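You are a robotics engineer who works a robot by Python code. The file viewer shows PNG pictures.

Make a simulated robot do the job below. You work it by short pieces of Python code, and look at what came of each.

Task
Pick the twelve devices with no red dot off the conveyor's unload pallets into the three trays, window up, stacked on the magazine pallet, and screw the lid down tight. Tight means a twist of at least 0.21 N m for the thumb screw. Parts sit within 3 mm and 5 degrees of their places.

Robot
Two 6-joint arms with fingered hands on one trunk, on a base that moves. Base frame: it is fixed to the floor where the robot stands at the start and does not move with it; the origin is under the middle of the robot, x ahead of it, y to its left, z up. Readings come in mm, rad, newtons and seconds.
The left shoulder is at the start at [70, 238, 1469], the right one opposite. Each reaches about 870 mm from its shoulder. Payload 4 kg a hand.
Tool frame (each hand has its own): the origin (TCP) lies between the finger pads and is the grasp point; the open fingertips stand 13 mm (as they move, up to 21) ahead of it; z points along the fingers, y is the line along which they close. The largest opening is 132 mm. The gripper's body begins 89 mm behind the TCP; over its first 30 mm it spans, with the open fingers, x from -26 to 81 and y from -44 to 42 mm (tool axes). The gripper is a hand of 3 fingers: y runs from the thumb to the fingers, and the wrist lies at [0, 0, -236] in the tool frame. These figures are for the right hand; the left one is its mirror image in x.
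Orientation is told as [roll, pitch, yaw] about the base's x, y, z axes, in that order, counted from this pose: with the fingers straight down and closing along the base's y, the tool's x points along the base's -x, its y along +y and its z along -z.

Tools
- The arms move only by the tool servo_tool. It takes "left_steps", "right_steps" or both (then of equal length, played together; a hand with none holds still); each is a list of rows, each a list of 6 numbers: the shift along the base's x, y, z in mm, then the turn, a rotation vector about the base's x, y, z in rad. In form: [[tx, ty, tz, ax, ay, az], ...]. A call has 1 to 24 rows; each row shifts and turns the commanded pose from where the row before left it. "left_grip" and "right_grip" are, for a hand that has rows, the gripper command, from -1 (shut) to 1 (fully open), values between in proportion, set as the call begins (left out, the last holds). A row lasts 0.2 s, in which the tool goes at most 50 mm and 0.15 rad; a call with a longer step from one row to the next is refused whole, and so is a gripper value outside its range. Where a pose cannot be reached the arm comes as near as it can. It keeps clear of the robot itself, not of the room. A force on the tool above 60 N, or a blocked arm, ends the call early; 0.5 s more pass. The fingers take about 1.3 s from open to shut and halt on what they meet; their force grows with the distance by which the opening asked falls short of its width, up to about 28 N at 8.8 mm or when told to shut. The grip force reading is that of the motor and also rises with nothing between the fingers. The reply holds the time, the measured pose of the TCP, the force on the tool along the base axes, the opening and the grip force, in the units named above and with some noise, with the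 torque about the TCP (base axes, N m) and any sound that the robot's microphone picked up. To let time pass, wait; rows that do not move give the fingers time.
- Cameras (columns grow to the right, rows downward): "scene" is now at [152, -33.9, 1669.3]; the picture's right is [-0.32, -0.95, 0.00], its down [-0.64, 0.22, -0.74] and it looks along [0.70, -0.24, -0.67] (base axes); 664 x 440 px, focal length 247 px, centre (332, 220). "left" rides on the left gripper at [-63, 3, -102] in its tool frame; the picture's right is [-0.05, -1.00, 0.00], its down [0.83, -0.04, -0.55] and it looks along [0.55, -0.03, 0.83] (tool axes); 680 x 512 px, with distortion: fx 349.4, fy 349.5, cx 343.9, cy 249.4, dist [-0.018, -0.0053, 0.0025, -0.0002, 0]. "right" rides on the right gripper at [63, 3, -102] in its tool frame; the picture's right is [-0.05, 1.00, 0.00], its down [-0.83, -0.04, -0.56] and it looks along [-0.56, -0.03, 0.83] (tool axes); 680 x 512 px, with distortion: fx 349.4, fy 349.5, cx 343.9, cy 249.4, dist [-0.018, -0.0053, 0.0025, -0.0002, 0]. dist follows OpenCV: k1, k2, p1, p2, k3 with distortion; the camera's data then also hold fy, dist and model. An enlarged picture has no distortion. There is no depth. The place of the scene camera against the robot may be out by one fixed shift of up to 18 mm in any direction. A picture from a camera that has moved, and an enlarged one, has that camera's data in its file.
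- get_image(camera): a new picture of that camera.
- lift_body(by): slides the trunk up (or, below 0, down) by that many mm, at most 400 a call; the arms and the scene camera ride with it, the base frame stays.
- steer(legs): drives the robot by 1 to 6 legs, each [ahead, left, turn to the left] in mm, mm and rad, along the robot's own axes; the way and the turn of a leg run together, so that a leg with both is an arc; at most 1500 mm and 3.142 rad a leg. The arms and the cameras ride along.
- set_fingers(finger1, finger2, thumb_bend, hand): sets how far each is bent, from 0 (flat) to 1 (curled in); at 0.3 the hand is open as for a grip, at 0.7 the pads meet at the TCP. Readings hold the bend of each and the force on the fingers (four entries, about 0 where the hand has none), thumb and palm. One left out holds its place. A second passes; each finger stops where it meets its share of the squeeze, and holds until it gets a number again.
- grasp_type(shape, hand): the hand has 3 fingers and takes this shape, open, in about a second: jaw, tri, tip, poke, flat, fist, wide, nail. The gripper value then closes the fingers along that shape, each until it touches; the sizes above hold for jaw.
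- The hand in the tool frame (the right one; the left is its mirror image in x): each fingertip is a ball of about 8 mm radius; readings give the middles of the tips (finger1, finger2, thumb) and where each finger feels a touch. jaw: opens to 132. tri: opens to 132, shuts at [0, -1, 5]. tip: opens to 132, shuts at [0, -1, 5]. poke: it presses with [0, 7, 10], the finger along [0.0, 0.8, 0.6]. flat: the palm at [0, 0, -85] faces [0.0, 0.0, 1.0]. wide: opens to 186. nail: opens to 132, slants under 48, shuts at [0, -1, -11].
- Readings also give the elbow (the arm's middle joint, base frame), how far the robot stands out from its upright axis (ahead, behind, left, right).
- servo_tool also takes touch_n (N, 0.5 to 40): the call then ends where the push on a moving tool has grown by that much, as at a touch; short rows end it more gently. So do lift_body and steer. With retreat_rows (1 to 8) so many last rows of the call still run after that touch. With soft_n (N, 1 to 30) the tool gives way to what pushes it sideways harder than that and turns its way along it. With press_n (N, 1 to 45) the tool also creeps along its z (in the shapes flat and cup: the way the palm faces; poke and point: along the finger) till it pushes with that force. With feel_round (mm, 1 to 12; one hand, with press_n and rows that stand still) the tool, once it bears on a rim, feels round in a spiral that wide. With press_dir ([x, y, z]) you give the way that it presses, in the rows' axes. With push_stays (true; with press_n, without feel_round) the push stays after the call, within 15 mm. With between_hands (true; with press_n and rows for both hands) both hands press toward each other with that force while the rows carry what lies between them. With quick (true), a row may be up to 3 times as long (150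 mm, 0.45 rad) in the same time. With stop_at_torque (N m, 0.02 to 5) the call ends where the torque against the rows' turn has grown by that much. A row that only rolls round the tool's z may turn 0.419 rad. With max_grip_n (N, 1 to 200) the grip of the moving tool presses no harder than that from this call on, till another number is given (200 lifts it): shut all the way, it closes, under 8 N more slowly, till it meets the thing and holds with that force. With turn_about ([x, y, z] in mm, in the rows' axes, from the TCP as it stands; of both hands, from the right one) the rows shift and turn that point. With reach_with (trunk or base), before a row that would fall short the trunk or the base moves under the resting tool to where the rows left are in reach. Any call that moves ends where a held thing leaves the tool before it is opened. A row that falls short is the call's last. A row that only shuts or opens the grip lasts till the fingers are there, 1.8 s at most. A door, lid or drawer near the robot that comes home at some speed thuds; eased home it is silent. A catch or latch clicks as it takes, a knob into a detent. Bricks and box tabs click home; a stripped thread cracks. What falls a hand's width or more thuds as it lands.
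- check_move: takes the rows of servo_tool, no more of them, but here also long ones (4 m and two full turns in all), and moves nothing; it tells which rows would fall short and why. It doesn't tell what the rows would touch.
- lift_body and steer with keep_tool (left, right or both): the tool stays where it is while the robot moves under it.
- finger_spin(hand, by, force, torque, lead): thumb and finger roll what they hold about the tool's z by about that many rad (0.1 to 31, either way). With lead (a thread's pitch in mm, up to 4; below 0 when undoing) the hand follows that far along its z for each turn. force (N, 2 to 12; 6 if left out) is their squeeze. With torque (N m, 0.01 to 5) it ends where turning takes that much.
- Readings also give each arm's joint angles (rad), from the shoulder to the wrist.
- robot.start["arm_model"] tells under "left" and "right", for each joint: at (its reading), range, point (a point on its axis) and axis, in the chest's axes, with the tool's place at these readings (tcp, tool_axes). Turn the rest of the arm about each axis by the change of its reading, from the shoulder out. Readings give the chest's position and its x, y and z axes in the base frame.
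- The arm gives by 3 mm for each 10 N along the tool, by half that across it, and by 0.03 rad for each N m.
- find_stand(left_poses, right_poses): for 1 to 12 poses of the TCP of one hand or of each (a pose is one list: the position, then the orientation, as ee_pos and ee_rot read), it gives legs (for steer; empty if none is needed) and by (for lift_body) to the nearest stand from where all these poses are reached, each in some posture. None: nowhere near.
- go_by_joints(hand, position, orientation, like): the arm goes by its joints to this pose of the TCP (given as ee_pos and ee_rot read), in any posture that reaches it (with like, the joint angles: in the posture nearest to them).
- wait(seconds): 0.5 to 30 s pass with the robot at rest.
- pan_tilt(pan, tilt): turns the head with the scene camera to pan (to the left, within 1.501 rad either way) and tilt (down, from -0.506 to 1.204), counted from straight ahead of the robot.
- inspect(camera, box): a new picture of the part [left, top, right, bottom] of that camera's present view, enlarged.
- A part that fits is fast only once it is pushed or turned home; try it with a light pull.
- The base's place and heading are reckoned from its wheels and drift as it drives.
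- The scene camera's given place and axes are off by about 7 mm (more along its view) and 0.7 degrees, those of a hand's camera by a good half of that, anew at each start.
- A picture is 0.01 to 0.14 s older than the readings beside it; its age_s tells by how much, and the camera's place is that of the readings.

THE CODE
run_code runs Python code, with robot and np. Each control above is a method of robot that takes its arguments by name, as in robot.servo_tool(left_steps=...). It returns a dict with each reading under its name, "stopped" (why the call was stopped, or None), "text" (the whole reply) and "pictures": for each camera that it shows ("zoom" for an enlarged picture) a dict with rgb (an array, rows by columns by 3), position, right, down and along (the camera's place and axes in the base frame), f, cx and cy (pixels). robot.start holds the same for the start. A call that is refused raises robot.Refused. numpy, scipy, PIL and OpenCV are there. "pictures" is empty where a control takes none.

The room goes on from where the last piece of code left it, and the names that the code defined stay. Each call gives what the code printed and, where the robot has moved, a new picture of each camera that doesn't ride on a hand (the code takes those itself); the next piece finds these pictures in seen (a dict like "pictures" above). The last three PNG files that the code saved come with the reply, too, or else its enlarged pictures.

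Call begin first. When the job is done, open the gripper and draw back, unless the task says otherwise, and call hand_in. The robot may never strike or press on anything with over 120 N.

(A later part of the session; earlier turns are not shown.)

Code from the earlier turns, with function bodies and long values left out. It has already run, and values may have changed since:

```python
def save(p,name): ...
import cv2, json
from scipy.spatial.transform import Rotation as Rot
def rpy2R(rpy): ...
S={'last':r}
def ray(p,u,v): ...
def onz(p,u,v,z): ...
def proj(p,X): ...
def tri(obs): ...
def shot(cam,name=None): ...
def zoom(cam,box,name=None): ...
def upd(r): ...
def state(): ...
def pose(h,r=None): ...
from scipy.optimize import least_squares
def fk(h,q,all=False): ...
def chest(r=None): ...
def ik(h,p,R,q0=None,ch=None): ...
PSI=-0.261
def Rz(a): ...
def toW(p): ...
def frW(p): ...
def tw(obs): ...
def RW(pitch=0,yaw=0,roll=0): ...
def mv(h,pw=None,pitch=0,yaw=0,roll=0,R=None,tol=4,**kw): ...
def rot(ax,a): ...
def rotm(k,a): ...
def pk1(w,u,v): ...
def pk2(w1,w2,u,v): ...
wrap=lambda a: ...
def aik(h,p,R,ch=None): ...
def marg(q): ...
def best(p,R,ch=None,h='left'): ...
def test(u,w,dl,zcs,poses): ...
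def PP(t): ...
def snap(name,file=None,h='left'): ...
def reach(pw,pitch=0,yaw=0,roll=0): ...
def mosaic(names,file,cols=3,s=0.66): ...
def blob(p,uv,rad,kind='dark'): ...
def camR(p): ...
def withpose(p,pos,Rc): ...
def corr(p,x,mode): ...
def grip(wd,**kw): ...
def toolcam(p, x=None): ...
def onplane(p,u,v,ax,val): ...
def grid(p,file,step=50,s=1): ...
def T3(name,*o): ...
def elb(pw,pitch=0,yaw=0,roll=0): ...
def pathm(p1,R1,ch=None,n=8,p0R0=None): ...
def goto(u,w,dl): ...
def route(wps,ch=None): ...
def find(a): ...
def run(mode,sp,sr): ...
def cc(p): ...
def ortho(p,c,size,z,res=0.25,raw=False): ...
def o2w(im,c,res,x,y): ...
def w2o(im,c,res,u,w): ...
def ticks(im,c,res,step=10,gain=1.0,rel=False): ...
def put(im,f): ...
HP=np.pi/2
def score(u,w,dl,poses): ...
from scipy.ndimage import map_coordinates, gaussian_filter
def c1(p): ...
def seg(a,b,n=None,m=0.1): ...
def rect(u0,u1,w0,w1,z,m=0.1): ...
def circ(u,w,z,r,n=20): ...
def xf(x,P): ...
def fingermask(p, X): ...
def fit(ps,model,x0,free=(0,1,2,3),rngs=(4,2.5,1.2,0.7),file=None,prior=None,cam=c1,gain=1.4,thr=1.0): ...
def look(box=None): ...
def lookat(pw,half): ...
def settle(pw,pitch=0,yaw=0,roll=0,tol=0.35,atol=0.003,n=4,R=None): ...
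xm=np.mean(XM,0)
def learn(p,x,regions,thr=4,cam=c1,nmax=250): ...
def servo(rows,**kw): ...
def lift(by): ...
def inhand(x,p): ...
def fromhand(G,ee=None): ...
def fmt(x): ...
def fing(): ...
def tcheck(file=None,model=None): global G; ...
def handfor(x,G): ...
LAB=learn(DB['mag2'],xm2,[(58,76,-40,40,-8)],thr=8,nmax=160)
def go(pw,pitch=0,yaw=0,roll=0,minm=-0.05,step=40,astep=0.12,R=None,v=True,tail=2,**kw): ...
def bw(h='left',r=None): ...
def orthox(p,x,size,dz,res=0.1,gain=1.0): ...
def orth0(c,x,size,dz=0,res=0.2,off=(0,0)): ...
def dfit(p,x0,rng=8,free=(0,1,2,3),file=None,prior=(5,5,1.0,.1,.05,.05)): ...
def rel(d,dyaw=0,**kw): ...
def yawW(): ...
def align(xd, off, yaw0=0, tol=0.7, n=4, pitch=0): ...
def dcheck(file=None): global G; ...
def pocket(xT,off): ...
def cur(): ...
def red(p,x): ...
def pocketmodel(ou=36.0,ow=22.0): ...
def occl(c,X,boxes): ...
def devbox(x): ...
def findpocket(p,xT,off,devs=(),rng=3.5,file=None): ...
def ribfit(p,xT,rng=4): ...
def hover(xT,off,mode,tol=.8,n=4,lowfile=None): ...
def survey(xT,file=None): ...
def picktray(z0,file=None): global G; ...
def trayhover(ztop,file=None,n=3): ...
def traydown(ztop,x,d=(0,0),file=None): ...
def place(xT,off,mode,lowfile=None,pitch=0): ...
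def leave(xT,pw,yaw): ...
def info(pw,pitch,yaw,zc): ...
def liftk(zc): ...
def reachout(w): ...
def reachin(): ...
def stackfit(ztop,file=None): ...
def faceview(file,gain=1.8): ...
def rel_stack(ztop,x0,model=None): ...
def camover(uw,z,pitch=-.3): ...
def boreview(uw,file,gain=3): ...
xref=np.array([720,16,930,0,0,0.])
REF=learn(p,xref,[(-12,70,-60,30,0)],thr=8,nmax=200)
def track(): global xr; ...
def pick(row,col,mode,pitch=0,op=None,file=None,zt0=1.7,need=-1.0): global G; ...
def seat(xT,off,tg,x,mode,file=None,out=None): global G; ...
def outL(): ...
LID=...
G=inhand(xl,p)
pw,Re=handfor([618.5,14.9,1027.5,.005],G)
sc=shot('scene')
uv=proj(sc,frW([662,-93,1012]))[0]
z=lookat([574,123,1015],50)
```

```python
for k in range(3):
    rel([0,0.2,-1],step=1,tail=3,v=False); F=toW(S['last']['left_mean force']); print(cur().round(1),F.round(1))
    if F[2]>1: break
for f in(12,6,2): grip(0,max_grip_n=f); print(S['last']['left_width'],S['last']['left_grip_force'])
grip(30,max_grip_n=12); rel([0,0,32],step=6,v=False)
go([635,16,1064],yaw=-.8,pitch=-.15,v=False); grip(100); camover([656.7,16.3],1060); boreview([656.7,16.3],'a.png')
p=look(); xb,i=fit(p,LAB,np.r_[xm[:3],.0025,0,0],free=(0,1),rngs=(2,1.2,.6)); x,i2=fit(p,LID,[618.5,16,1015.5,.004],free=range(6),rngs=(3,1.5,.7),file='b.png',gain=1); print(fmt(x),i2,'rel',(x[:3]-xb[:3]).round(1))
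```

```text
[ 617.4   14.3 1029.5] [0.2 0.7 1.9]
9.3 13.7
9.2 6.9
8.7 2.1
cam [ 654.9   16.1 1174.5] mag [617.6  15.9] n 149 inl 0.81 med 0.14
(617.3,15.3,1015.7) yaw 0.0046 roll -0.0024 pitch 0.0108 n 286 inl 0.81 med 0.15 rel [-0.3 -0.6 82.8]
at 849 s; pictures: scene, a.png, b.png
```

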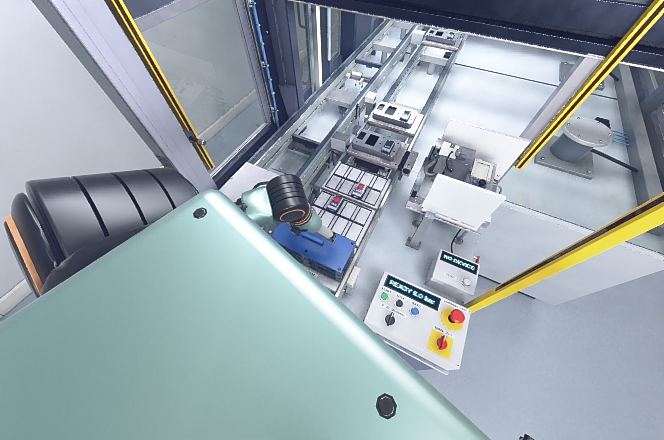

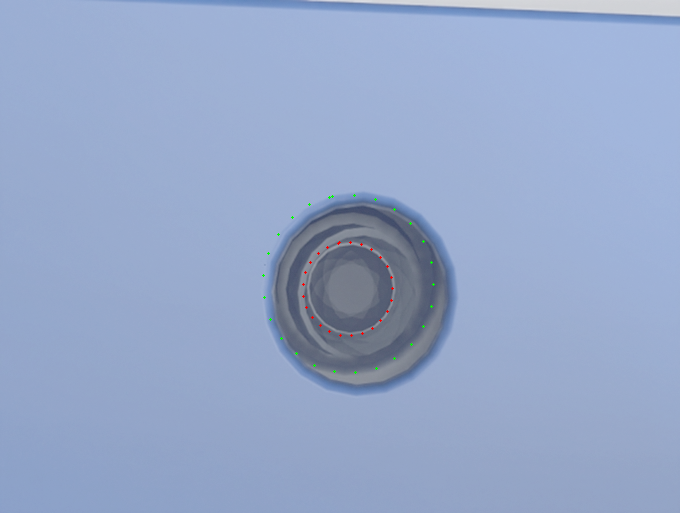

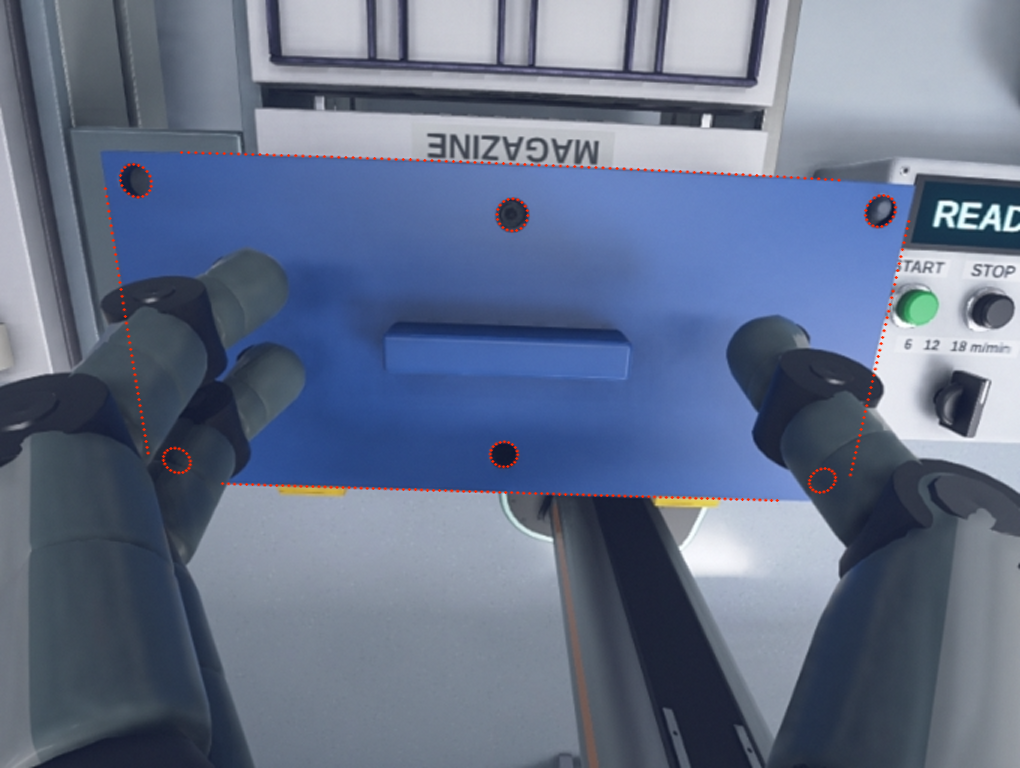

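```python
ch0=(np.array([0,0,1490.]),np.eye(3))
print('rows: ahead of robot centre; cols: left',list(range(200,620,40)))
for f in range(300,700,40):
    print(f,' '.join('%5.2f'%min(best(np.array([f,l,z]),rpy2R([0,0,-.6]),ch0)[1] for z in(1030,1085,1138)) for l in range(200,620,40)))
sc=shot('scene'); print(proj(sc,frW([586,273,1030])))
```

```text
rows: ahead of robot centre; cols: left [200, 240, 280, 320, 360, 400, 440, 480, 520, 560, 600]
300 -0.24 -0.36 -0.21  0.07 -1.00 -1.00 -1.00 -1.00 -1.00 -1.00 -1.00
340 -0.28 -0.36 -0.27 -0.06  0.24 -1.00 -1.00 -1.00 -1.00 -1.00 -1.00
380 -0.29 -0.34 -0.29 -0.16  0.01  0.21  0.20 -1.00 -1.00 -1.00 -1.00
420 -0.28 -0.30 -0.27 -0.20 -0.09  0.03  0.15  0.25  0.33  0.29  0.29
460 -0.24 -0.25 -0.24 -0.19 -0.12 -0.04  0.04  0.11  0.16  0.21  0.24
500 -0.19 -0.20 -0.18 -0.15 -0.11 -0.05  0.00  0.06  0.11  0.16  0.21
540 -0.12 -0.13 -0.12 -0.10 -0.06 -0.02  0.03  0.07  0.13  0.19 -0.10
580 -0.04 -0.04 -0.04 -0.02  0.01  0.04  0.09  0.14  0.12 -1.00 -1.00
620  0.07  0.06  0.07  0.08  0.11  0.15  0.06 -1.00 -1.00 -1.00 -1.00
660 -0.08 -0.04 -0.08 -1.00 -1.00 -1.00 -1.00 -1.00 -1.00 -1.00 -1.00
[[234.72 213.18]]
at 849 s; pictures: none, as the robot has not moved
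```

```python
sc=shot('scene')
go([700,30,1100],pitch=-.2,v=False); go([800,75,1115],pitch=-.15,yaw=-.5)
def drive(u,w,dl,turn_first=False):
    x,y,hd=S['last']['robot x, y, heading']; t=float(wrap(PSI+dl-hd)); d=Rz(hd).T@(frW([u,w,0])-[x,y,0])
    legs=[[float(d[0]),float(d[1]),0]]+([[0,0,t]] if abs(t)>.01 else [])
    r=upd(robot.steer(legs=legs)); st=r['stopped']; state(); S['cmd']=pose('left'); x,y,hd=S['last']['robot x, y, heading']
    print('base',toW([x,y,0])[:2].round(1),round(hd-PSI,3),st); bw(); assert not st
drive(150,-235,0)
robot.pan_tilt(pan=0.8,tilt=0.9); state(); print(S['last']['left_joint angles'],toW(S['last']['left_elbow']),toW(S['last']['right_ee_pos']))
route([((600,272,1110),0,-.6),((586,272,1080),0,-.6),((586,272,1035),0,-.6),((585,343,1080),0,-.6),((585,343,1035),0,-.6)])
```

```text
W [ 800.3   74.2 1113.7] rpy [0.004, -0.152, -0.502] F [0.8 0.7 0.5] T [-0.04 -0.02  0.  ] w 95.6 g 0.2  
base [ 151.9 -236.4] 0.002 None
W [ 627.6  199.8 1114.4] rpy [0.003, -0.152, -0.234] F [-0.7 -0.1  0.6] T [ 0.01 -0.02  0.03] w 95.6 g 0.1  
[0.173, 0.801, 0.0, 1.772, 0.846, -1.73, 1.494] [ 289.11  233.2  1272.  ] [ 416.55 -557.8  1006.2 ]
(600, 272, 1110) 0 [0.26 0.26 0.25 0.25 0.24 0.23 0.22 0.21]
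(586, 272, 1080) 0 [0.22 0.23 0.24 0.26 0.27 0.28 0.29 0.3 ]
(586, 272, 1035) 0 [0.3  0.31 0.32 0.33 0.34 0.35 0.36 0.37]
(585, 343, 1080) 0 [0.37 0.37 0.37 0.37 0.37 0.37 0.37 0.37]
(585, 343, 1035) 0 [0.38 0.39 0.39 0.4  0.41 0.42 0.43 0.44]
at 856 s; pictures: scene
```

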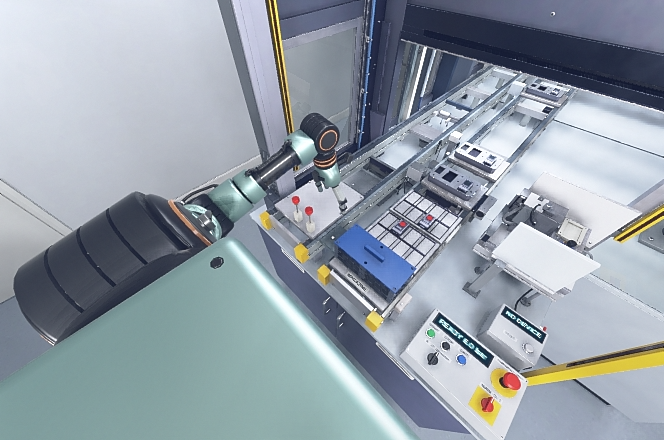

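```python
grip(132); go([660,272,1075],v=False); state(); ka=lookat([586,272,1005],90); save(ka,'a.png'); pa=look()
go([600,230,1085],yaw=-HP,v=False); go([586,205,1075],yaw=-HP,v=False); state(); kb=lookat([586,272,1005],90); save(kb,'b.png')
sc=shot('scene'); uv=proj(sc,frW([586,305,990]))[0]; ks=zoom('scene',[uv[0]-36,uv[1]-26,uv[0]+36,uv[1]+26],'c.png')
```

```text
at 863 s; pictures: scene, a.png, b.png, c.png
```

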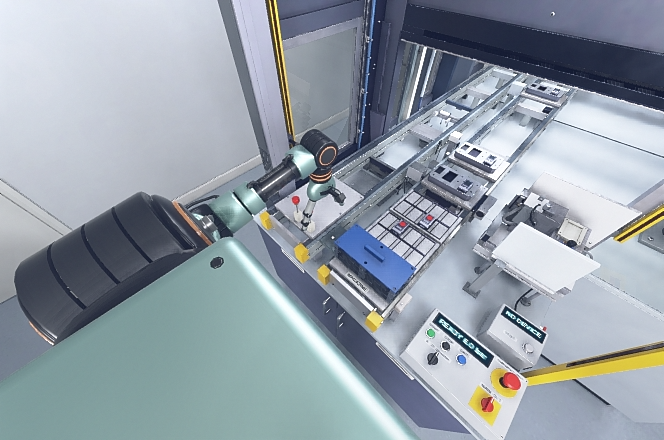

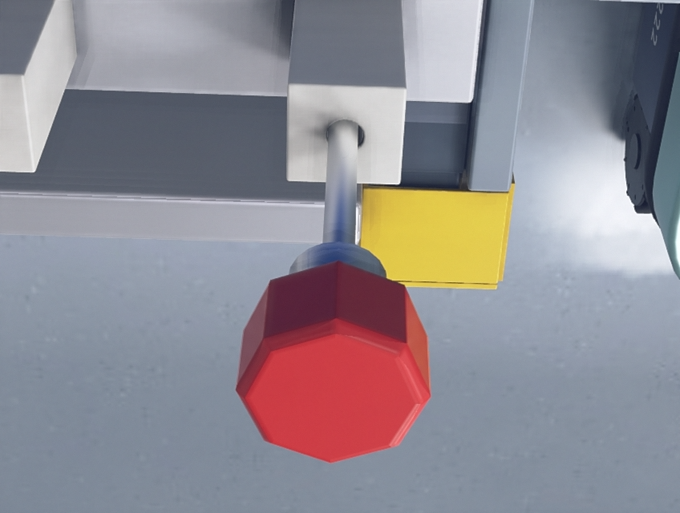

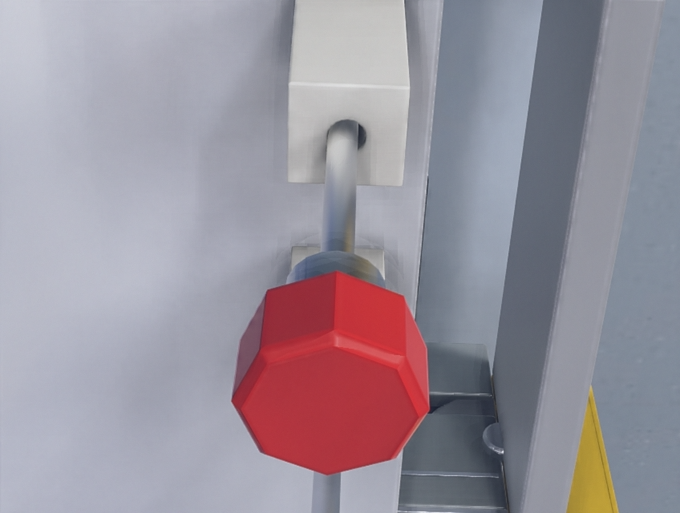

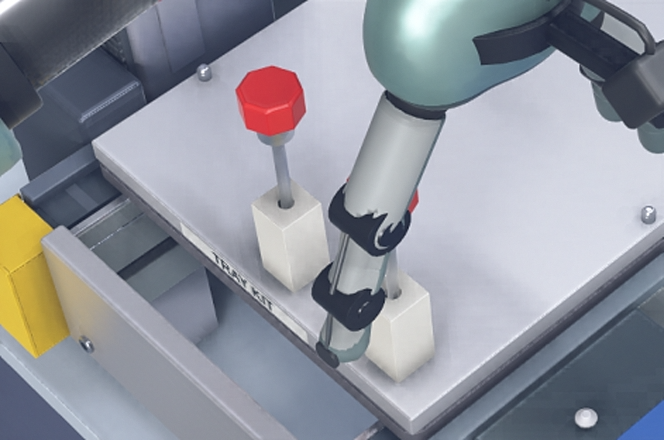

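```python
A,B=c1(ka),c1(kb)
v1=T3('+u',(A,338,321),(B,232,400)); v2=T3('-w',(A,430,396),(B,335,331)); v3=T3('+w',(A,237,389),(B,329,473)); v4=T3('-u',(A,331,461),(B,428,410))
T3('+u bot',(A,339,262),(B,240,342)); T3('-w bot',(A,428,342),(B,338,272))
T3('blk',(A,346,132),(B,347,134)); T3('blk c',(A,406,89),(B,288,82))
kc=(v1+v2+v3+v4)/4; print(kc)
for nme,c,pts in(('A',A,dict(shL=(329,135),shR=(358,135),shL2=(324,240),shR2=(356,240),colL=(290,270),colR=(387,272),colF=(339,242))),):
    for k,(u,v) in pts.items():
        o,d=ray(c,u,v); o=toW(o);d=toW(d); uu=kc[0]+(7.5 if k=='colF' else 0); print(k,(o+d*(uu-o[0])/d[0]).round(1))
```

```text
+u [ 601.2  272.8 1037.9] [0.1, 0.1]
-w [ 587.3  259.2 1037.9] [0.1, 0.1]
+w [ 587.1  287.  1037.4] [0.1, 0.1]
-u [ 573.5  273.1 1038.1] [0.1, 0.1]
+u bot [ 601.1  272.9 1025.1] [0.1, 0.1]
-w bot [ 586.9  258.8 1025.7] [0.1, 0.1]
blk [585.6 272.  966.7] [0.3, 0.3]
blk c [596.5 261.1 967.8] [0.0, 0.0]
[ 587.26  273.01 1037.83]
shL [587.3 275.  970.1]
shR [587.3 269.6 969.7]
shL2 [ 587.3  275.2 1002. ]
shR2 [ 587.3  269.9 1001.7]
colL [ 587.3  280.5 1010.1]
colR [ 587.3  264.9 1009.9]
colF [ 594.8  272.8 1012. ]
at 863 s; pictures: none, as the robot has not moved
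```

```python
KV=np.array([[r*np.cos(a),r*np.sin(a),z] for r,z in((12.8,0),(14,-1.3),(14,-14.1)) for a in np.arange(8)*np.pi/4])
def kfit(p,x0,free=(0,1,2,3),file=None,prior=(10,10,10,1,.05,.05)):
    c=c1(p); im=np.asarray(p['rgb']).astype(float); s=(im[...,0]-(im[...,1]+im[...,2])/2)/(im.sum(2)/3+25)
    m=(gaussian_filter(s,.7)>.22).astype(np.uint8); n,lab,st,ce=cv2.connectedComponentsWithStats(m); x=np.r_[x0,np.zeros(6-len(x0))].astype(float)
    uv0=proj(c,xf(x,np.array([[0,0,-6.]])))[0]; k=1+np.argmin([np.hypot(*(ce[i]-uv0))+(1e4 if st[i,4]<500 else 0) for i in range(1,n)])
    cn=max(cv2.findContours((lab==k).astype(np.uint8),cv2.RETR_EXTERNAL,cv2.CHAIN_APPROX_NONE)[0],key=len)[::3,0].astype(float)
    hull=cv2.convexHull(cn.astype(np.float32)); cn=np.array([q for q in cn if cv2.pointPolygonTest(hull,(float(q[0]),float(q[1])),True)<2 and 2<q[0]<im.shape[1]-3 and 2<q[1]<im.shape[0]-3])
    sc=c['f']/((frW(x[:3])-c['position'])@c['along']); free=list(free); xi=x.copy()
    def f(y):
        z=x.copy(); z[free]=y; P=proj(c,xf(z,KV)); H=P[cv2.convexHull(P.astype(np.float32),returnPoints=False)[:,0]]
        e=np.roll(H,-1,0)-H; nn=np.stack([e[:,1],-e[:,0]],1)/np.linalg.norm(e,axis=1,keepdims=True); nn*=np.sign(((H-H.mean(0))*nn).sum(1))[:,None]
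        return np.r_[((cn@nn.T-(H*nn).sum(1)).max(1)+.3)/sc,(z-xi)[free]/np.array(prior)[free]*.3]
    best_=None
    for dy in((0,.26,-.26) if 3 in free else (0,)):
        y=x.copy(); y[3]+=dy; s_=least_squares(f,y[free],loss='soft_l1',f_scale=.2,x_scale=np.array([1,1,1,.05,.02,.02])[free])
        if best_ is None or s_.cost<best_.cost: best_=s_
    x[free]=best_.x; x[3]=(x[3]+np.pi/8)%(np.pi/4)-np.pi/8
    if file:
        o=np.asarray(p['rgb']).astype(np.uint8).copy()
        for u,v in proj(c,xf(x,KV)): cv2.circle(o,(int(round(u)),int(round(v))),2,(0,255,0),-1)
        put(o,file)
    return x,f'n {len(cn)} med {np.median(np.abs(best_.fun)):.2f}'
for q in(ka,kb): x,i=kfit(q,[587,273,1039,0]); print(fmt(x),i)
YK=-3*np.pi/8
grip(42,max_grip_n=12); go([587.3,273,1068],yaw=YK); state(); p=lookat([587.3,273,1030],130); xk,i=kfit(p,[587.3,273,1039.2,0],file='a.png',prior=(10,10,1,1,1,1)); print(fmt(xk),i)
```

```text
(633.4,269.7,1082.3) yaw 0.3018 roll 0.0000 pitch 0.0000 n 162 med 1.09
(587.2,272.6,1039.5) yaw -0.0055 roll 0.0000 pitch 0.0000 n 183 med 0.06
W [ 585.7  273.3 1068. ] rpy [-0.004, 0.0, -1.183] F [0.2 0.3 0.2] T [ 0.01 -0.04 -0.01] w 42.8 g 0.1  
(586.7,272.1,1038.7) yaw -0.0023 roll 0.0000 pitch 0.0000 n 170 med 0.07
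at 868 s; pictures: scene, a.png
```

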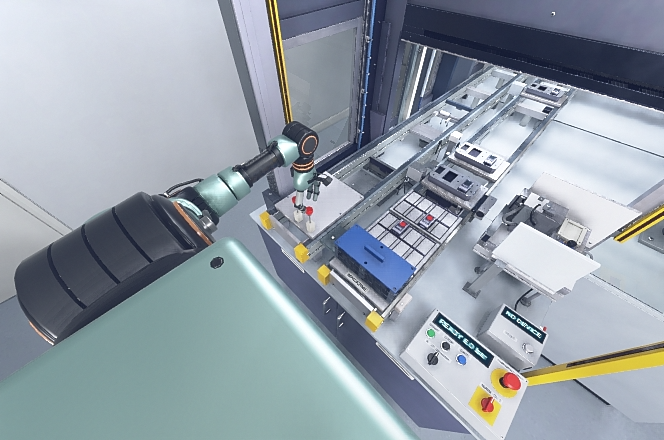

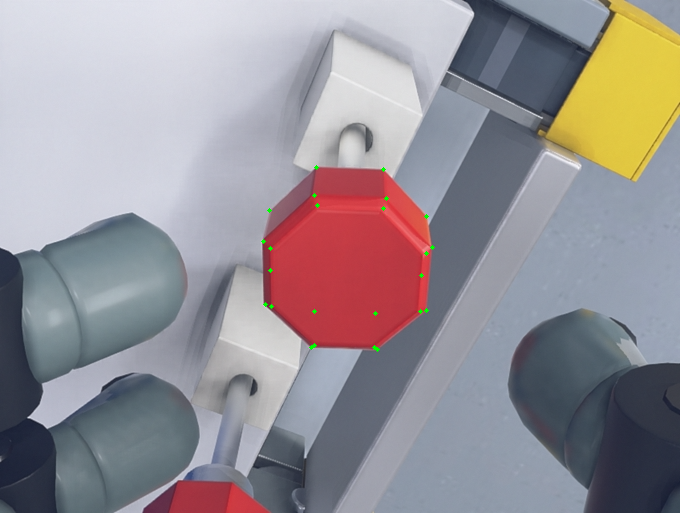

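```python
import inspect as _i
def redmask(im):
    im=im.astype(float); return gaussian_filter((im[...,0]-np.maximum(im[...,1],im[...,2]))/(im.sum(2)/3+25),.7)>.2
def kfit(p,x0,free=(0,1,2,3),file=None,prior=(10,10,10,1,.05,.05)):
    c=c1(p); im=np.asarray(p['rgb']); f_=im.astype(float)
    m=(redmask(im)&(f_[...,1]<f_[...,0]*.72)).astype(np.uint8); n,lab,st,ce=cv2.connectedComponentsWithStats(m); x=np.r_[x0,np.zeros(6-len(x0))].astype(float)
    uv0=proj(c,xf(x,np.array([[0,0,-6.]])))[0]; k=1+np.argmin([np.hypot(*(ce[i]-uv0))+(1e4 if st[i,4]<500 else 0) for i in range(1,n)])
    cn=max(cv2.findContours((lab==k).astype(np.uint8),cv2.RETR_EXTERNAL,cv2.CHAIN_APPROX_NONE)[0],key=len)[::3,0].astype(float)
    hull=cv2.convexHull(cn.astype(np.float32)); cn=np.array([q for q in cn if cv2.pointPolygonTest(hull,(float(q[0]),float(q[1])),True)<2 and 2<q[0]<im.shape[1]-3 and 2<q[1]<im.shape[0]-3])
    sc=c['f']/((frW(x[:3])-c['position'])@c['along']); free=list(free); xi=x.copy()
    def f(y):
        z=x.copy(); z[free]=y; P=proj(c,xf(z,KV)); H=P[cv2.convexHull(P.astype(np.float32),returnPoints=False)[:,0]]
        e=np.roll(H,-1,0)-H; nn=np.stack([e[:,1],-e[:,0]],1)/np.linalg.norm(e,axis=1,keepdims=True); nn*=np.sign(((H-H.mean(0))*nn).sum(1))[:,None]
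        return np.r_[((cn@nn.T-(H*nn).sum(1)).max(1)+.3)/sc,(z-xi)[free]/np.array(prior)[free]*.3]
    best_=None
    for dy in((0,.26,-.26) if 3 in free else (0,)):
        y=x.copy(); y[3]+=dy; s_=least_squares(f,y[free],loss='soft_l1',f_scale=.2,x_scale=np.array([1,1,1,.05,.02,.02])[free])
        if best_ is None or s_.cost<best_.cost: best_=s_
    x[free]=best_.x
    if file:
        o=im.astype(np.uint8).copy()
        for u,v in proj(c,xf(x,KV)): cv2.circle(o,(int(round(u)),int(round(v))),2,(0,255,0),-1)
        put(o,file)
    return x,f'n {len(cn)} med {np.median(np.abs(best_.fun)):.2f}'
print(fmt(kfit(ka,[587,273,1039,0])[0]))
def ktarget(xk,yaw): return xk[:3]-1.0*np.array([-np.sin(yaw),np.cos(yaw),0])+[0,0,-3.2]
def kgrab(xk,yaw,file=None):
    global G
    t=ktarget(xk,yaw); go(t+[0,0,16],yaw=yaw,step=8,v=False); go(t,yaw=yaw,step=3,touch_n=3,v=False); assert not S['last']['stopped']
    for k in range(4):
        state(); p=lookat(xk[:3]-[0,0,8],130); xk,i=kfit(p,xk,prior=(10,10,1,1,1,1),file=file); e=ktarget(xk,yaw)-cur(); print('knob',fmt(xk),i,'err',e.round(1))
        if np.abs(e[:2]).max()<.6 and abs(e[2])<1.2 or k==3: break
        rel(e*.6,v=False)
    G=inhand(xk,p); return xk
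xk=kgrab(xk,YK+xk[3])
grip(0,max_grip_n=12); state(); bw(); fing()
p=lookat(xk[:3]-[0,0,20],150); x,i=kfit(p,xk,prior=(10,10,1,1,1,1),file='a.png'); G=inhand(x,p); print(fmt(x),i,G[0])
rel([0,0,20],step=2,touch_n=5); state(); bw()
p=lookat(xk[:3]-[0,0,10],150); x,i=kfit(p,fromhand(G),prior=(10,10,1,1,1,1),file='b.png'); G=inhand(x,p); print(fmt(x),i,G[0])
```

```text
(586.9,273.0,1038.9) yaw -0.0012 roll 0.0000 pitch 0.0000
knob (586.9,272.1,1038.3) yaw -0.0055 roll 0.0000 pitch 0.0000 n 186 med 0.05 err [0.4 0.  1.9]
knob (587.7,272.7,1039.2) yaw -0.0055 roll 0.0000 pitch 0.0000 n 184 med 0.05 err [ 0.3 -0.2  0.5]
W [ 586.5  272.7 1035.2] rpy [-0.004, 0.002, -1.184] F [ 1.   0.3 -0.4] T [0.01 0.03 0.02] w 20.6 g 11.9  
   tips [[-11.6, 17.2, 4.4], [12.5, 16.7, 5.3], [0.1, -16.5, 2.8]] ff [4.4, 4.1, 0.0, 0.1, 9.1, 0.0]
(588.3,273.0,1039.1) yaw -0.0041 roll 0.0000 pitch 0.0000 n 151 med 0.09 [-0.38  1.78 -3.88]
W [ 586.5  271.9 1056.5] rpy [-0.003, 0.002, -1.184] F [-0.1 -0.5 -0.8] T [-0.01 -0.01 -0.02] w 20.5 g 12.0  
W [ 586.4  272.  1056.4] rpy [-0.004, 0.002, -1.184] F [ 0.3 -0.7  0.3] T [0.01 0.   0.  ] w 20.5 g 12.2  
(588.2,272.4,1060.3) yaw -0.0066 roll 0.0000 pitch 0.0000 n 153 med 0.09 [-0.38  1.81 -3.9 ]
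at 878 s; pictures: scene, a.png, b.png
```

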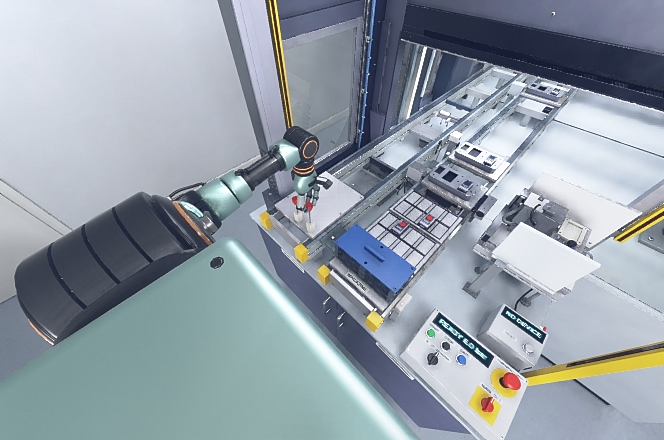

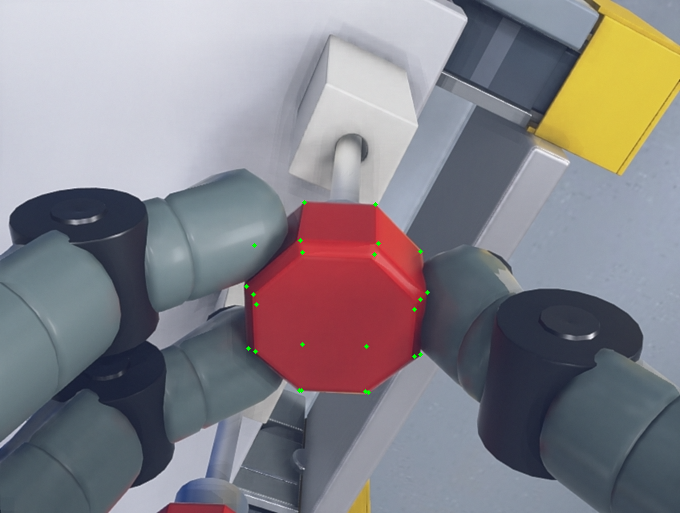

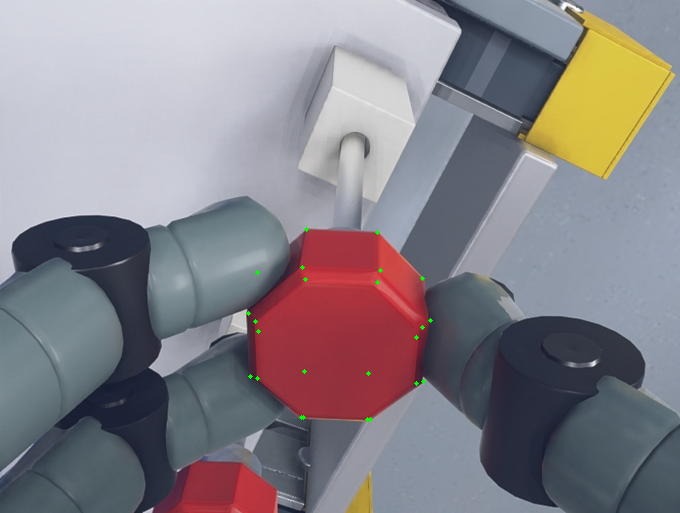

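```python
rel([0,0,40],step=3,touch_n=5); assert not S['last']['stopped']; rel([0,0,40],step=10); state()
c=cur(); p=lookat(c+[0,0,-45],130); x,i=kfit(p,fromhand(G),prior=(10,10,1,1,1,1),file='a.png'); G=inhand(x,p); print(fmt(x),i,G[0]); pk=p
zt=lookat(c+[0,0,-100],45); save(zt,'b.png')
sc=shot('scene'); uv=proj(sc,frW(c+[0,0,-55]))[0]; zs_=zoom('scene',[uv[0]-36,uv[1]-26,uv[0]+36,uv[1]+26],'c.png')
```

```text
W [ 586.4  272.9 1095.8] rpy [-0.003, 0.002, -1.184] F [ 0.3  0.3 -0.7] T [-0.03  0.   -0.02] w 20.5 g 11.8  
W [ 586.1  274.  1136.4] rpy [-0.003, 0.002, -1.184] F [-0.2  1.  -0.2] T [-0.02  0.01 -0.03] w 20.5 g 12.4  
(588.4,274.1,1140.7) yaw -0.0079 roll 0.0004 pitch -0.0009 n 155 med 0.10 [-0.76  1.98 -4.47]
at 883 s; pictures: scene, a.png, b.png, c.png
```

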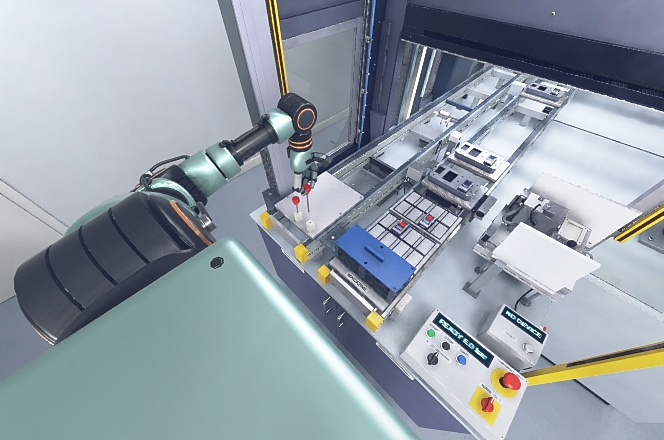

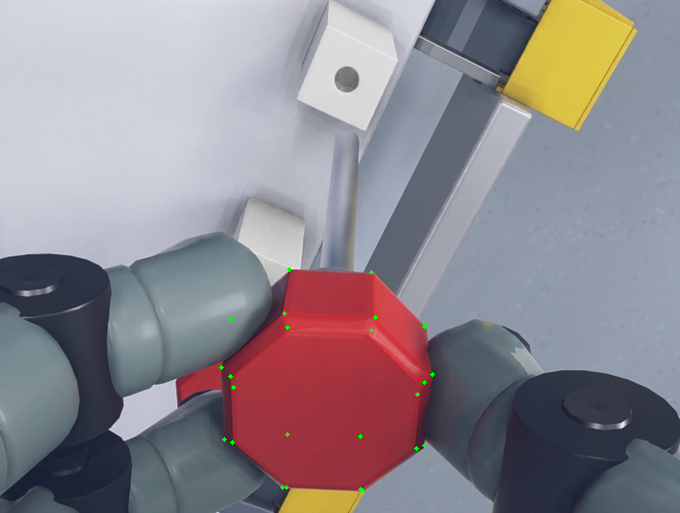

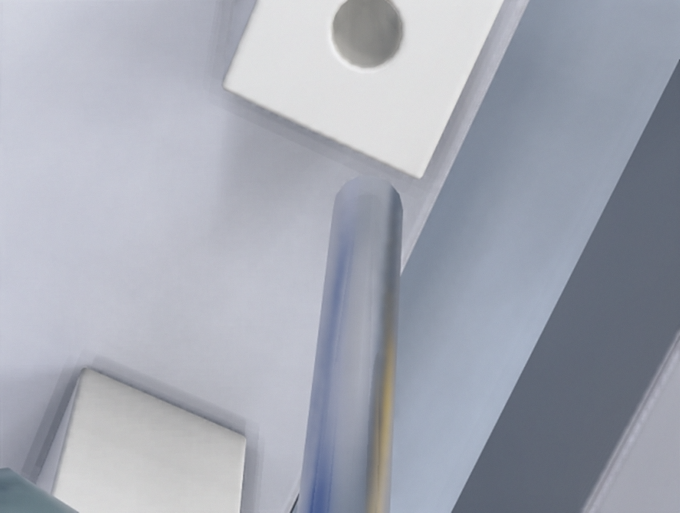

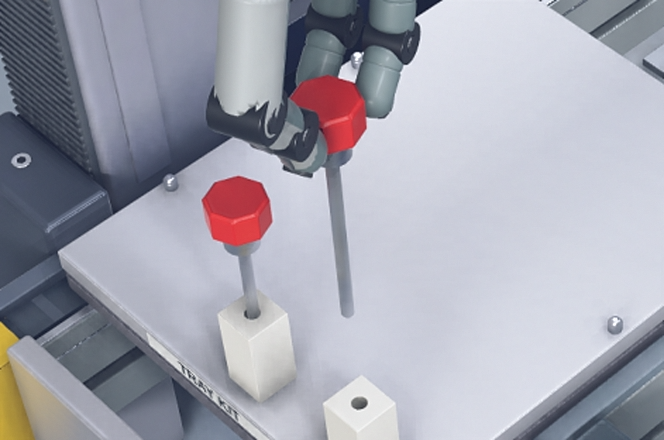

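```python
hb_=onz(c1(zt),367,32,967.5); print('block hole',toW(hb_))
d1=np.array([327,95])-proj(zs_,frW(x[:3]))[0]; d2=np.array([358,403])-proj(zs_,hb_)[0]; print(d1,d2)
dd=d1*.33+d2*.67
X,e=tri([(c1(zt),368,208),(zs_,347.5-dd[0],313-dd[1])]); print(toW(X),e,'len from knob top',np.linalg.norm(X-frW(x[:3])))
pe,Re=pose('left'); print('tool',Re.T@(X-pe),'knob',G[0])
c=c1(zt); o,d=ray(c,368,208); o=Re.T@(o-pe); d=Re.T@d
for z in(105,110,115): print(o+d*(z-o[2])/d[2])
```

```text
block hole [584.85 272.05 967.5 ]
[ -0.61 -15.36] [ 0.3  -8.49]
[ 585.07  272.53 1024.97] [0.1, 0.1] len from knob top 115.74718808064854
tool [ -1.2   -1.32 111.23] knob [-0.76  1.98 -4.47]
[ -2.93  -1.22 105.  ]
[ -1.49  -1.31 110.  ]
[ -0.05  -1.4  115.  ]
at 883 s; pictures: none, as the robot has not moved
```

```python
TIP=Re.T@(X-pe); KT=G[0].copy(); LS=115.7
def Rscrew(yaw):
    a=(TIP-KT)/np.linalg.norm(TIP-KT); R=RW(0,yaw); v=R@a; ax=np.cross(v,[0,0,-1.]); return Rot.from_rotvec(ax).as_matrix()@R
Y2=-np.pi/8
go([600,272,1146],yaw=YK,step=15,v=False); go([656,290,1146],R=Rscrew(Y2),step=15,astep=.08)
drive(152,-510,0)
robot.pan_tilt(pan=0.8,tilt=0.9); state()
p=look(); save(p,'a.png'); print(S['last']['left_joint angles'])
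```

```text
W [ 656.8  290.6 1145.9] rpy [0.03, 0.005, -0.391] F [-0.8 -0.2 -0.6] T [0.01 0.   0.01] w 20.6 g 12.1  
base [ 143.7 -514. ] -0.003 None
W [ 653.9   12.7 1147.6] rpy [0.032, 0.006, -0.396] F [ 0.6  1.2 -0.7] T [ 0.01 -0.05  0.02] w 20.6 g 12.1  
[0.494, 0.763, 0.0, 1.386, 0.674, -1.915, 1.031]
at 891 s; pictures: scene, a.png
```

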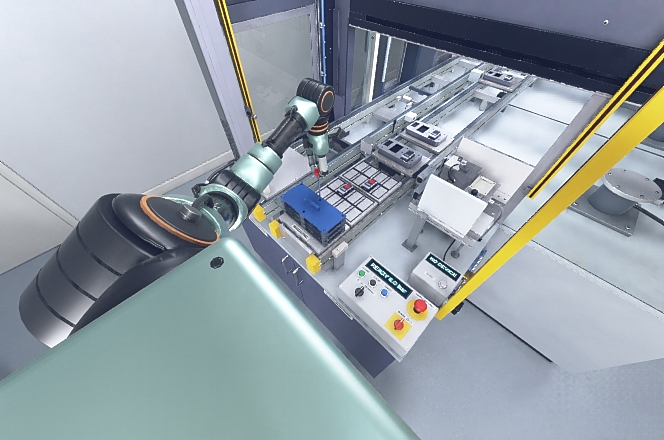

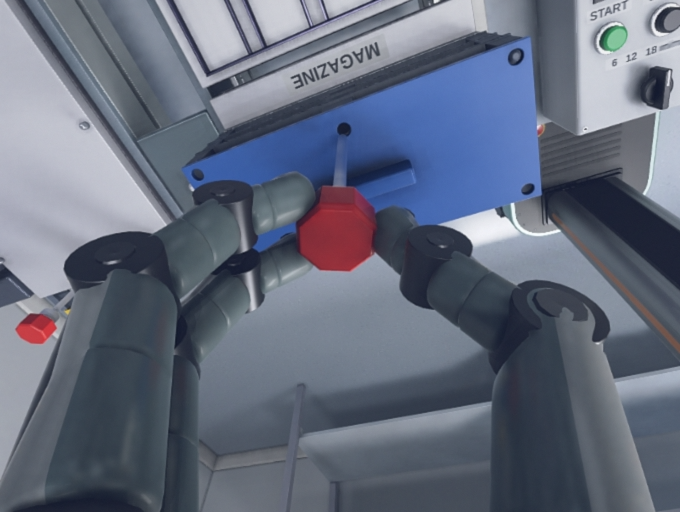

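```python
h0=toW(onz(c1(p),344,129,1015.6)); print(h0)
xl,i=fit(p,LID,[h0[0]-38,h0[1],1015.6,.004],rngs=(3,1.5,.7),prior=(5,5,1.5,.02,1,1)); print(fmt(xl),i)
def tipnow(): pe,Re=pose('left'); return toW(pe+Re@TIP)
def hole(s): return toW(xf(xl,np.array([[38.*s,0,0]]))[0])
def tipview(s,file):
    state(); z=lookat(hole(s)*.5+tipnow()*.5,36); c=c1(z); im=(255*(np.asarray(z['rgb'])/255.)**.7).astype(np.uint8).copy(); t=tipnow(); h=hole(s)
    for a in np.arange(0,6.28,.3):
        for P,r_,col in((t,2.65,(255,0,0)),(h,4.5,(0,255,0))):
            u,v=proj(c,frW(P+[r_*np.cos(a),r_*np.sin(a),0]))[0]; cv2.circle(im,(int(round(u)),int(round(v))),1,col,-1)
    put(im,file); print('tip',t.round(1),'hole',h.round(1)); return z
e=hole(1)+[0,0,8]-tipnow(); rel(e,step=5,touch_n=2)
state(); p=look(); xl,i=fit(p,LID,xl,rngs=(2,1.2,.7),prior=(5,5,1.5,.02,1,1)); print(fmt(xl),i)
z=tipview(1,'a.png')
sc=shot('scene'); uv=proj(sc,frW(hole(1)+[0,0,15]))[0]; zoom('scene',[uv[0]-24,uv[1]-18,uv[0]+24,uv[1]+18],'b.png')
```

```text
[ 654.08   15.51 1015.6 ]
(616.6,16.3,1016.6) yaw -0.0030 roll 0.0000 pitch 0.0000 n 241 inl 0.63 med 0.20
W [ 653.4   13.6 1135.1] rpy [0.032, 0.006, -0.396] F [0.6 0.3 0.8] T [ 0.01 -0.01  0.03] w 20.6 g 11.6  
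(617.2,15.7,1015.7) yaw -0.0037 roll 0.0000 pitch 0.0000 n 232 inl 0.61 med 0.20
tip [ 654.9   15.6 1023.9] hole [ 655.2   15.6 1015.7]
at 893 s; pictures: scene, a.png, b.png
```

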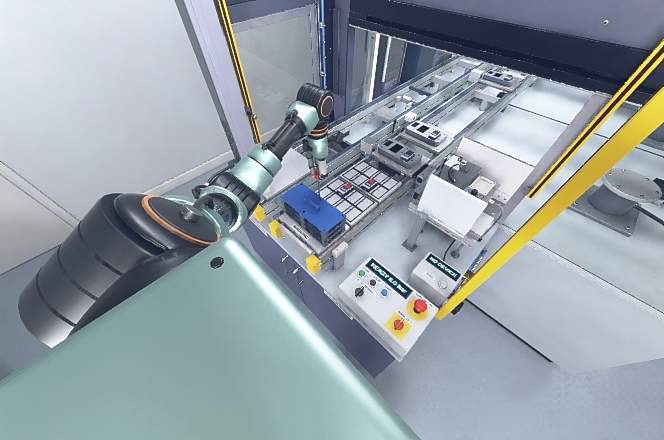

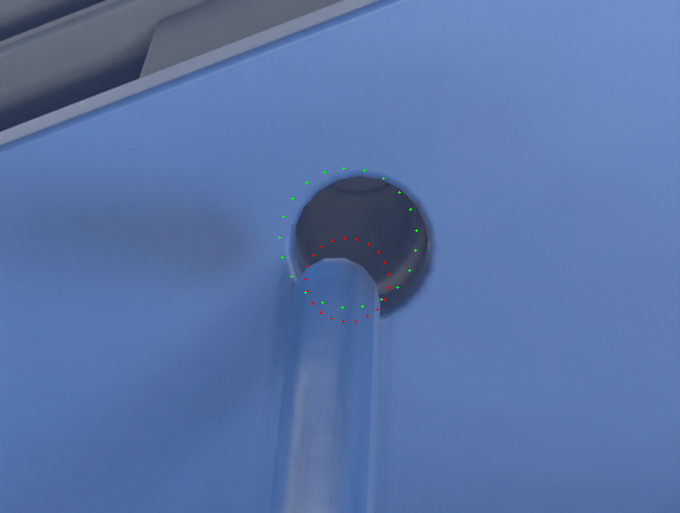

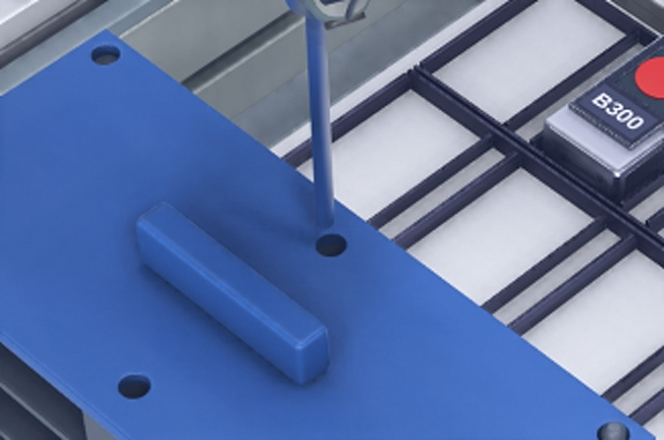

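```python
def settip(z,u,v):
    global TIP
    pe,Re=z['ee']; o,d=ray(c1(z),u,v); o=Re.T@(o-pe); d=Re.T@d; TIP=o+d*(111.2-o[2])/d[2]; print('TIP',TIP)
settip(z,337,298); H=toW(onz(c1(z),361,247,1015.7)); print(H,tipnow())
xl[:2]+=H[:2]-hole(1)[:2]
Re=Rscrew(Y2); go(toW(frW(H+[0,0,4])-Re@TIP),R=Re,step=2,touch_n=2)
z=tipview(1,'a.png')
```

```text
TIP [ -0.04  -0.75 111.2 ]
[ 654.37   14.96 1015.7 ] [ 654.     16.53 1023.93]
W [ 652.2   13.4 1129.2] rpy [0.025, -0.01, -0.395] F [-0.1  0.5  0. ] T [-0.01 -0.03  0.01] w 20.6 g 12.3  
tip [ 654.2   14.8 1018.2] hole [ 654.4   15.  1015.7]
at 895 s; pictures: scene, a.png
```

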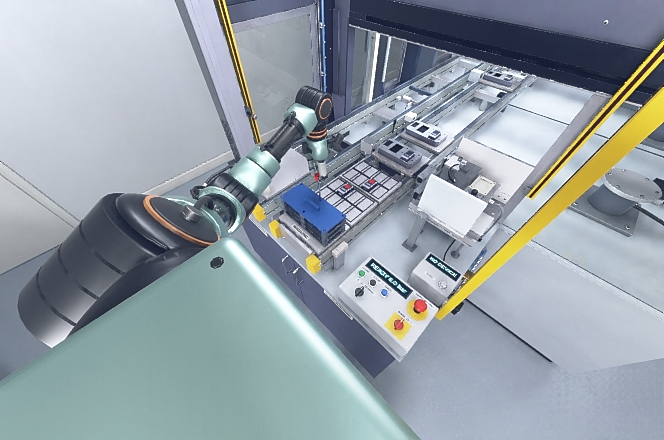

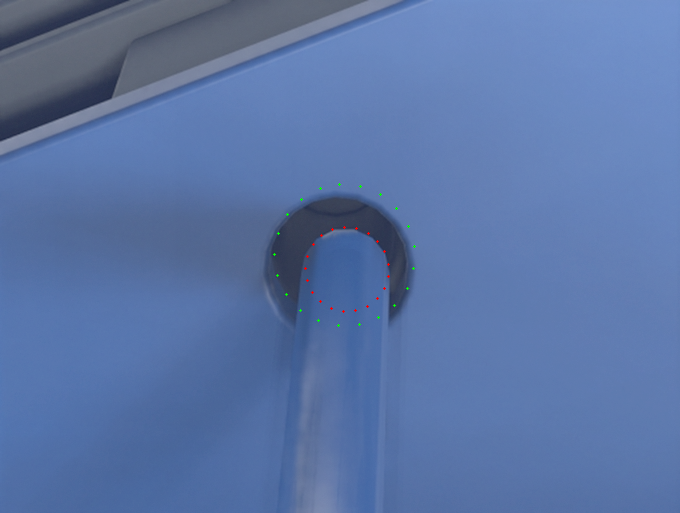

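```python
def feed(stages):
    for dz in stages:
        r=rel([0,0,-dz],step=1.6,touch_n=2.5,tail=1); state(); print('   tip',tipnow().round(1),'meanF',toW(S['last']['left_mean force']).round(1))
        if r['stopped']: break
feed([20,25,25,22])
c=cur(); p=lookat(c+[0,0,-15],130); x,i=kfit(p,fromhand(G),prior=(10,10,1,1,1,1),file='a.png'); G=inhand(x,p); print(fmt(x),i,G[0])
sc=shot('scene'); uv=proj(sc,frW(hole(1)+[0,0,15]))[0]; zoom('scene',[uv[0]-24,uv[1]-18,uv[0]+24,uv[1]+18],'b.png')
```

```text
W [ 653.5   13.5 1110.9] rpy [0.025, -0.01, -0.395] F [ 0.1 -0.8  0.7] T [ 0.01 -0.01  0.  ] w 20.6 g 12.1  
   tip [655.3  14.8 999.7] meanF [-0.2 -0.2 -0.6]
W [ 652.3   14.4 1085.5] rpy [0.025, -0.01, -0.395] F [ 0.7 -0.4 -0.5] T [-0.    0.01  0.  ] w 20.2 g 11.8  
   tip [654.1  16.  974.3] meanF [ 0.1 -0.  -0.3]
W [ 653.4   13.9 1059.8] rpy [0.025, -0.01, -0.395] F [0.1 0.1 0.4] T [ 0.01  0.   -0.01] w 20.2 g 12.1  
   tip [655.2  15.4 948.5] meanF [ 0.2  0.3 -0.4]
W [ 652.5   13.6 1043.3] rpy [0.025, -0.01, -0.395] F [ 1.8  0.2 -1.1] T [0.02 0.04 0.  ] w 19.9 g 12.3 TOUCH in row 12  
   tip [654.3  15.2 932. ] meanF [ 2.4  0.1 -0.6]
(653.0,15.2,1046.6) yaw 0.7740 roll 0.0001 pitch -0.0314 n 157 med 0.12 [ 0.03  1.7  -3.37]
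at 910 s; pictures: scene, a.png, b.png
```

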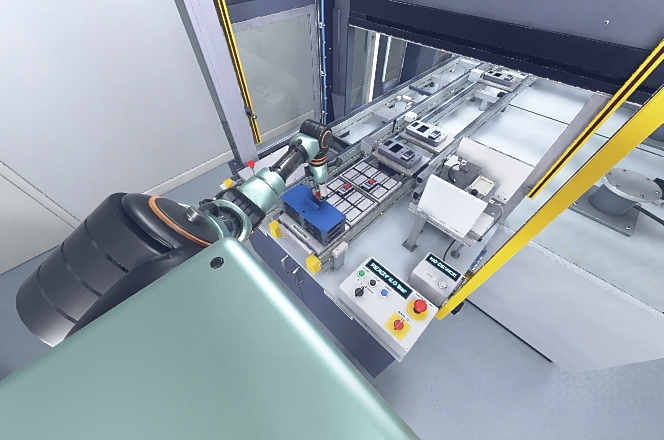

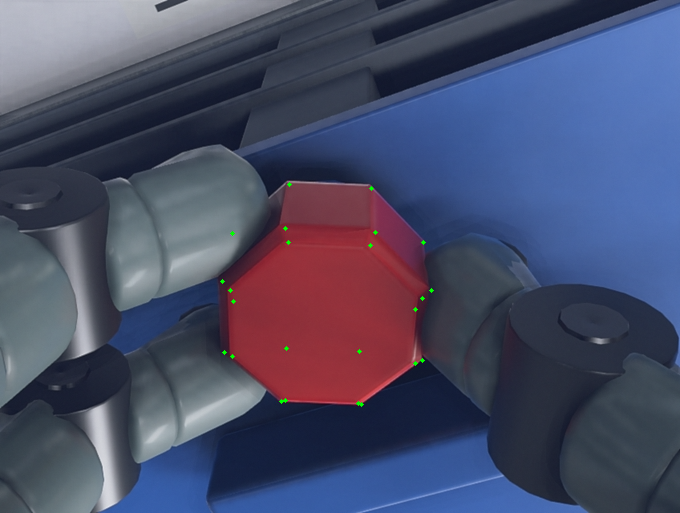

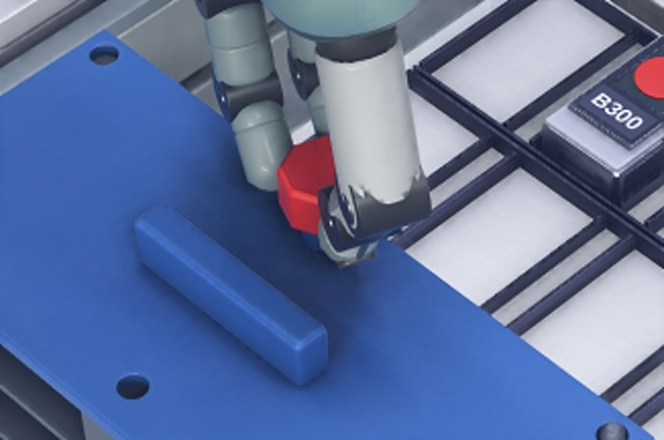

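```python
grip(0,max_grip_n=3); grip(40,max_grip_n=12); bw()
rel([0,0,28],step=7,v=False); go([654.5,15,1072],yaw=0,v=False)
upd(robot.grasp_type(shape='tip',hand='left')); grip(42); state(); S['cmd']=pose('left')
p=lookat([654.5,15,1040],130); xk,i=kfit(p,[654.5,15,1047,0],prior=(10,10,3,1,1,1),file='a.png'); print(fmt(xk),i)
p=look(); xl,i=fit(p,LID,xl,rngs=(2,1.2,.7),prior=(5,5,1.5,.02,1,1)); print(fmt(xl),i,hole(1))
```

```text
W [ 651.4   14.4 1044.2] rpy [0.025, -0.01, -0.395] F [0.3 0.3 0. ] T [ 0.02 -0.01  0.01] w 39.6 g 0.0  
(653.6,16.5,1046.6) yaw 0.0088 roll 0.0000 pitch 0.0000 n 171 med 0.08
(615.9,16.3,1014.9) yaw -0.0077 roll 0.0000 pitch 0.0000 n 228 inl 0.50 med 0.30 [ 653.91   15.97 1014.91]
at 919 s; pictures: scene, a.png
```

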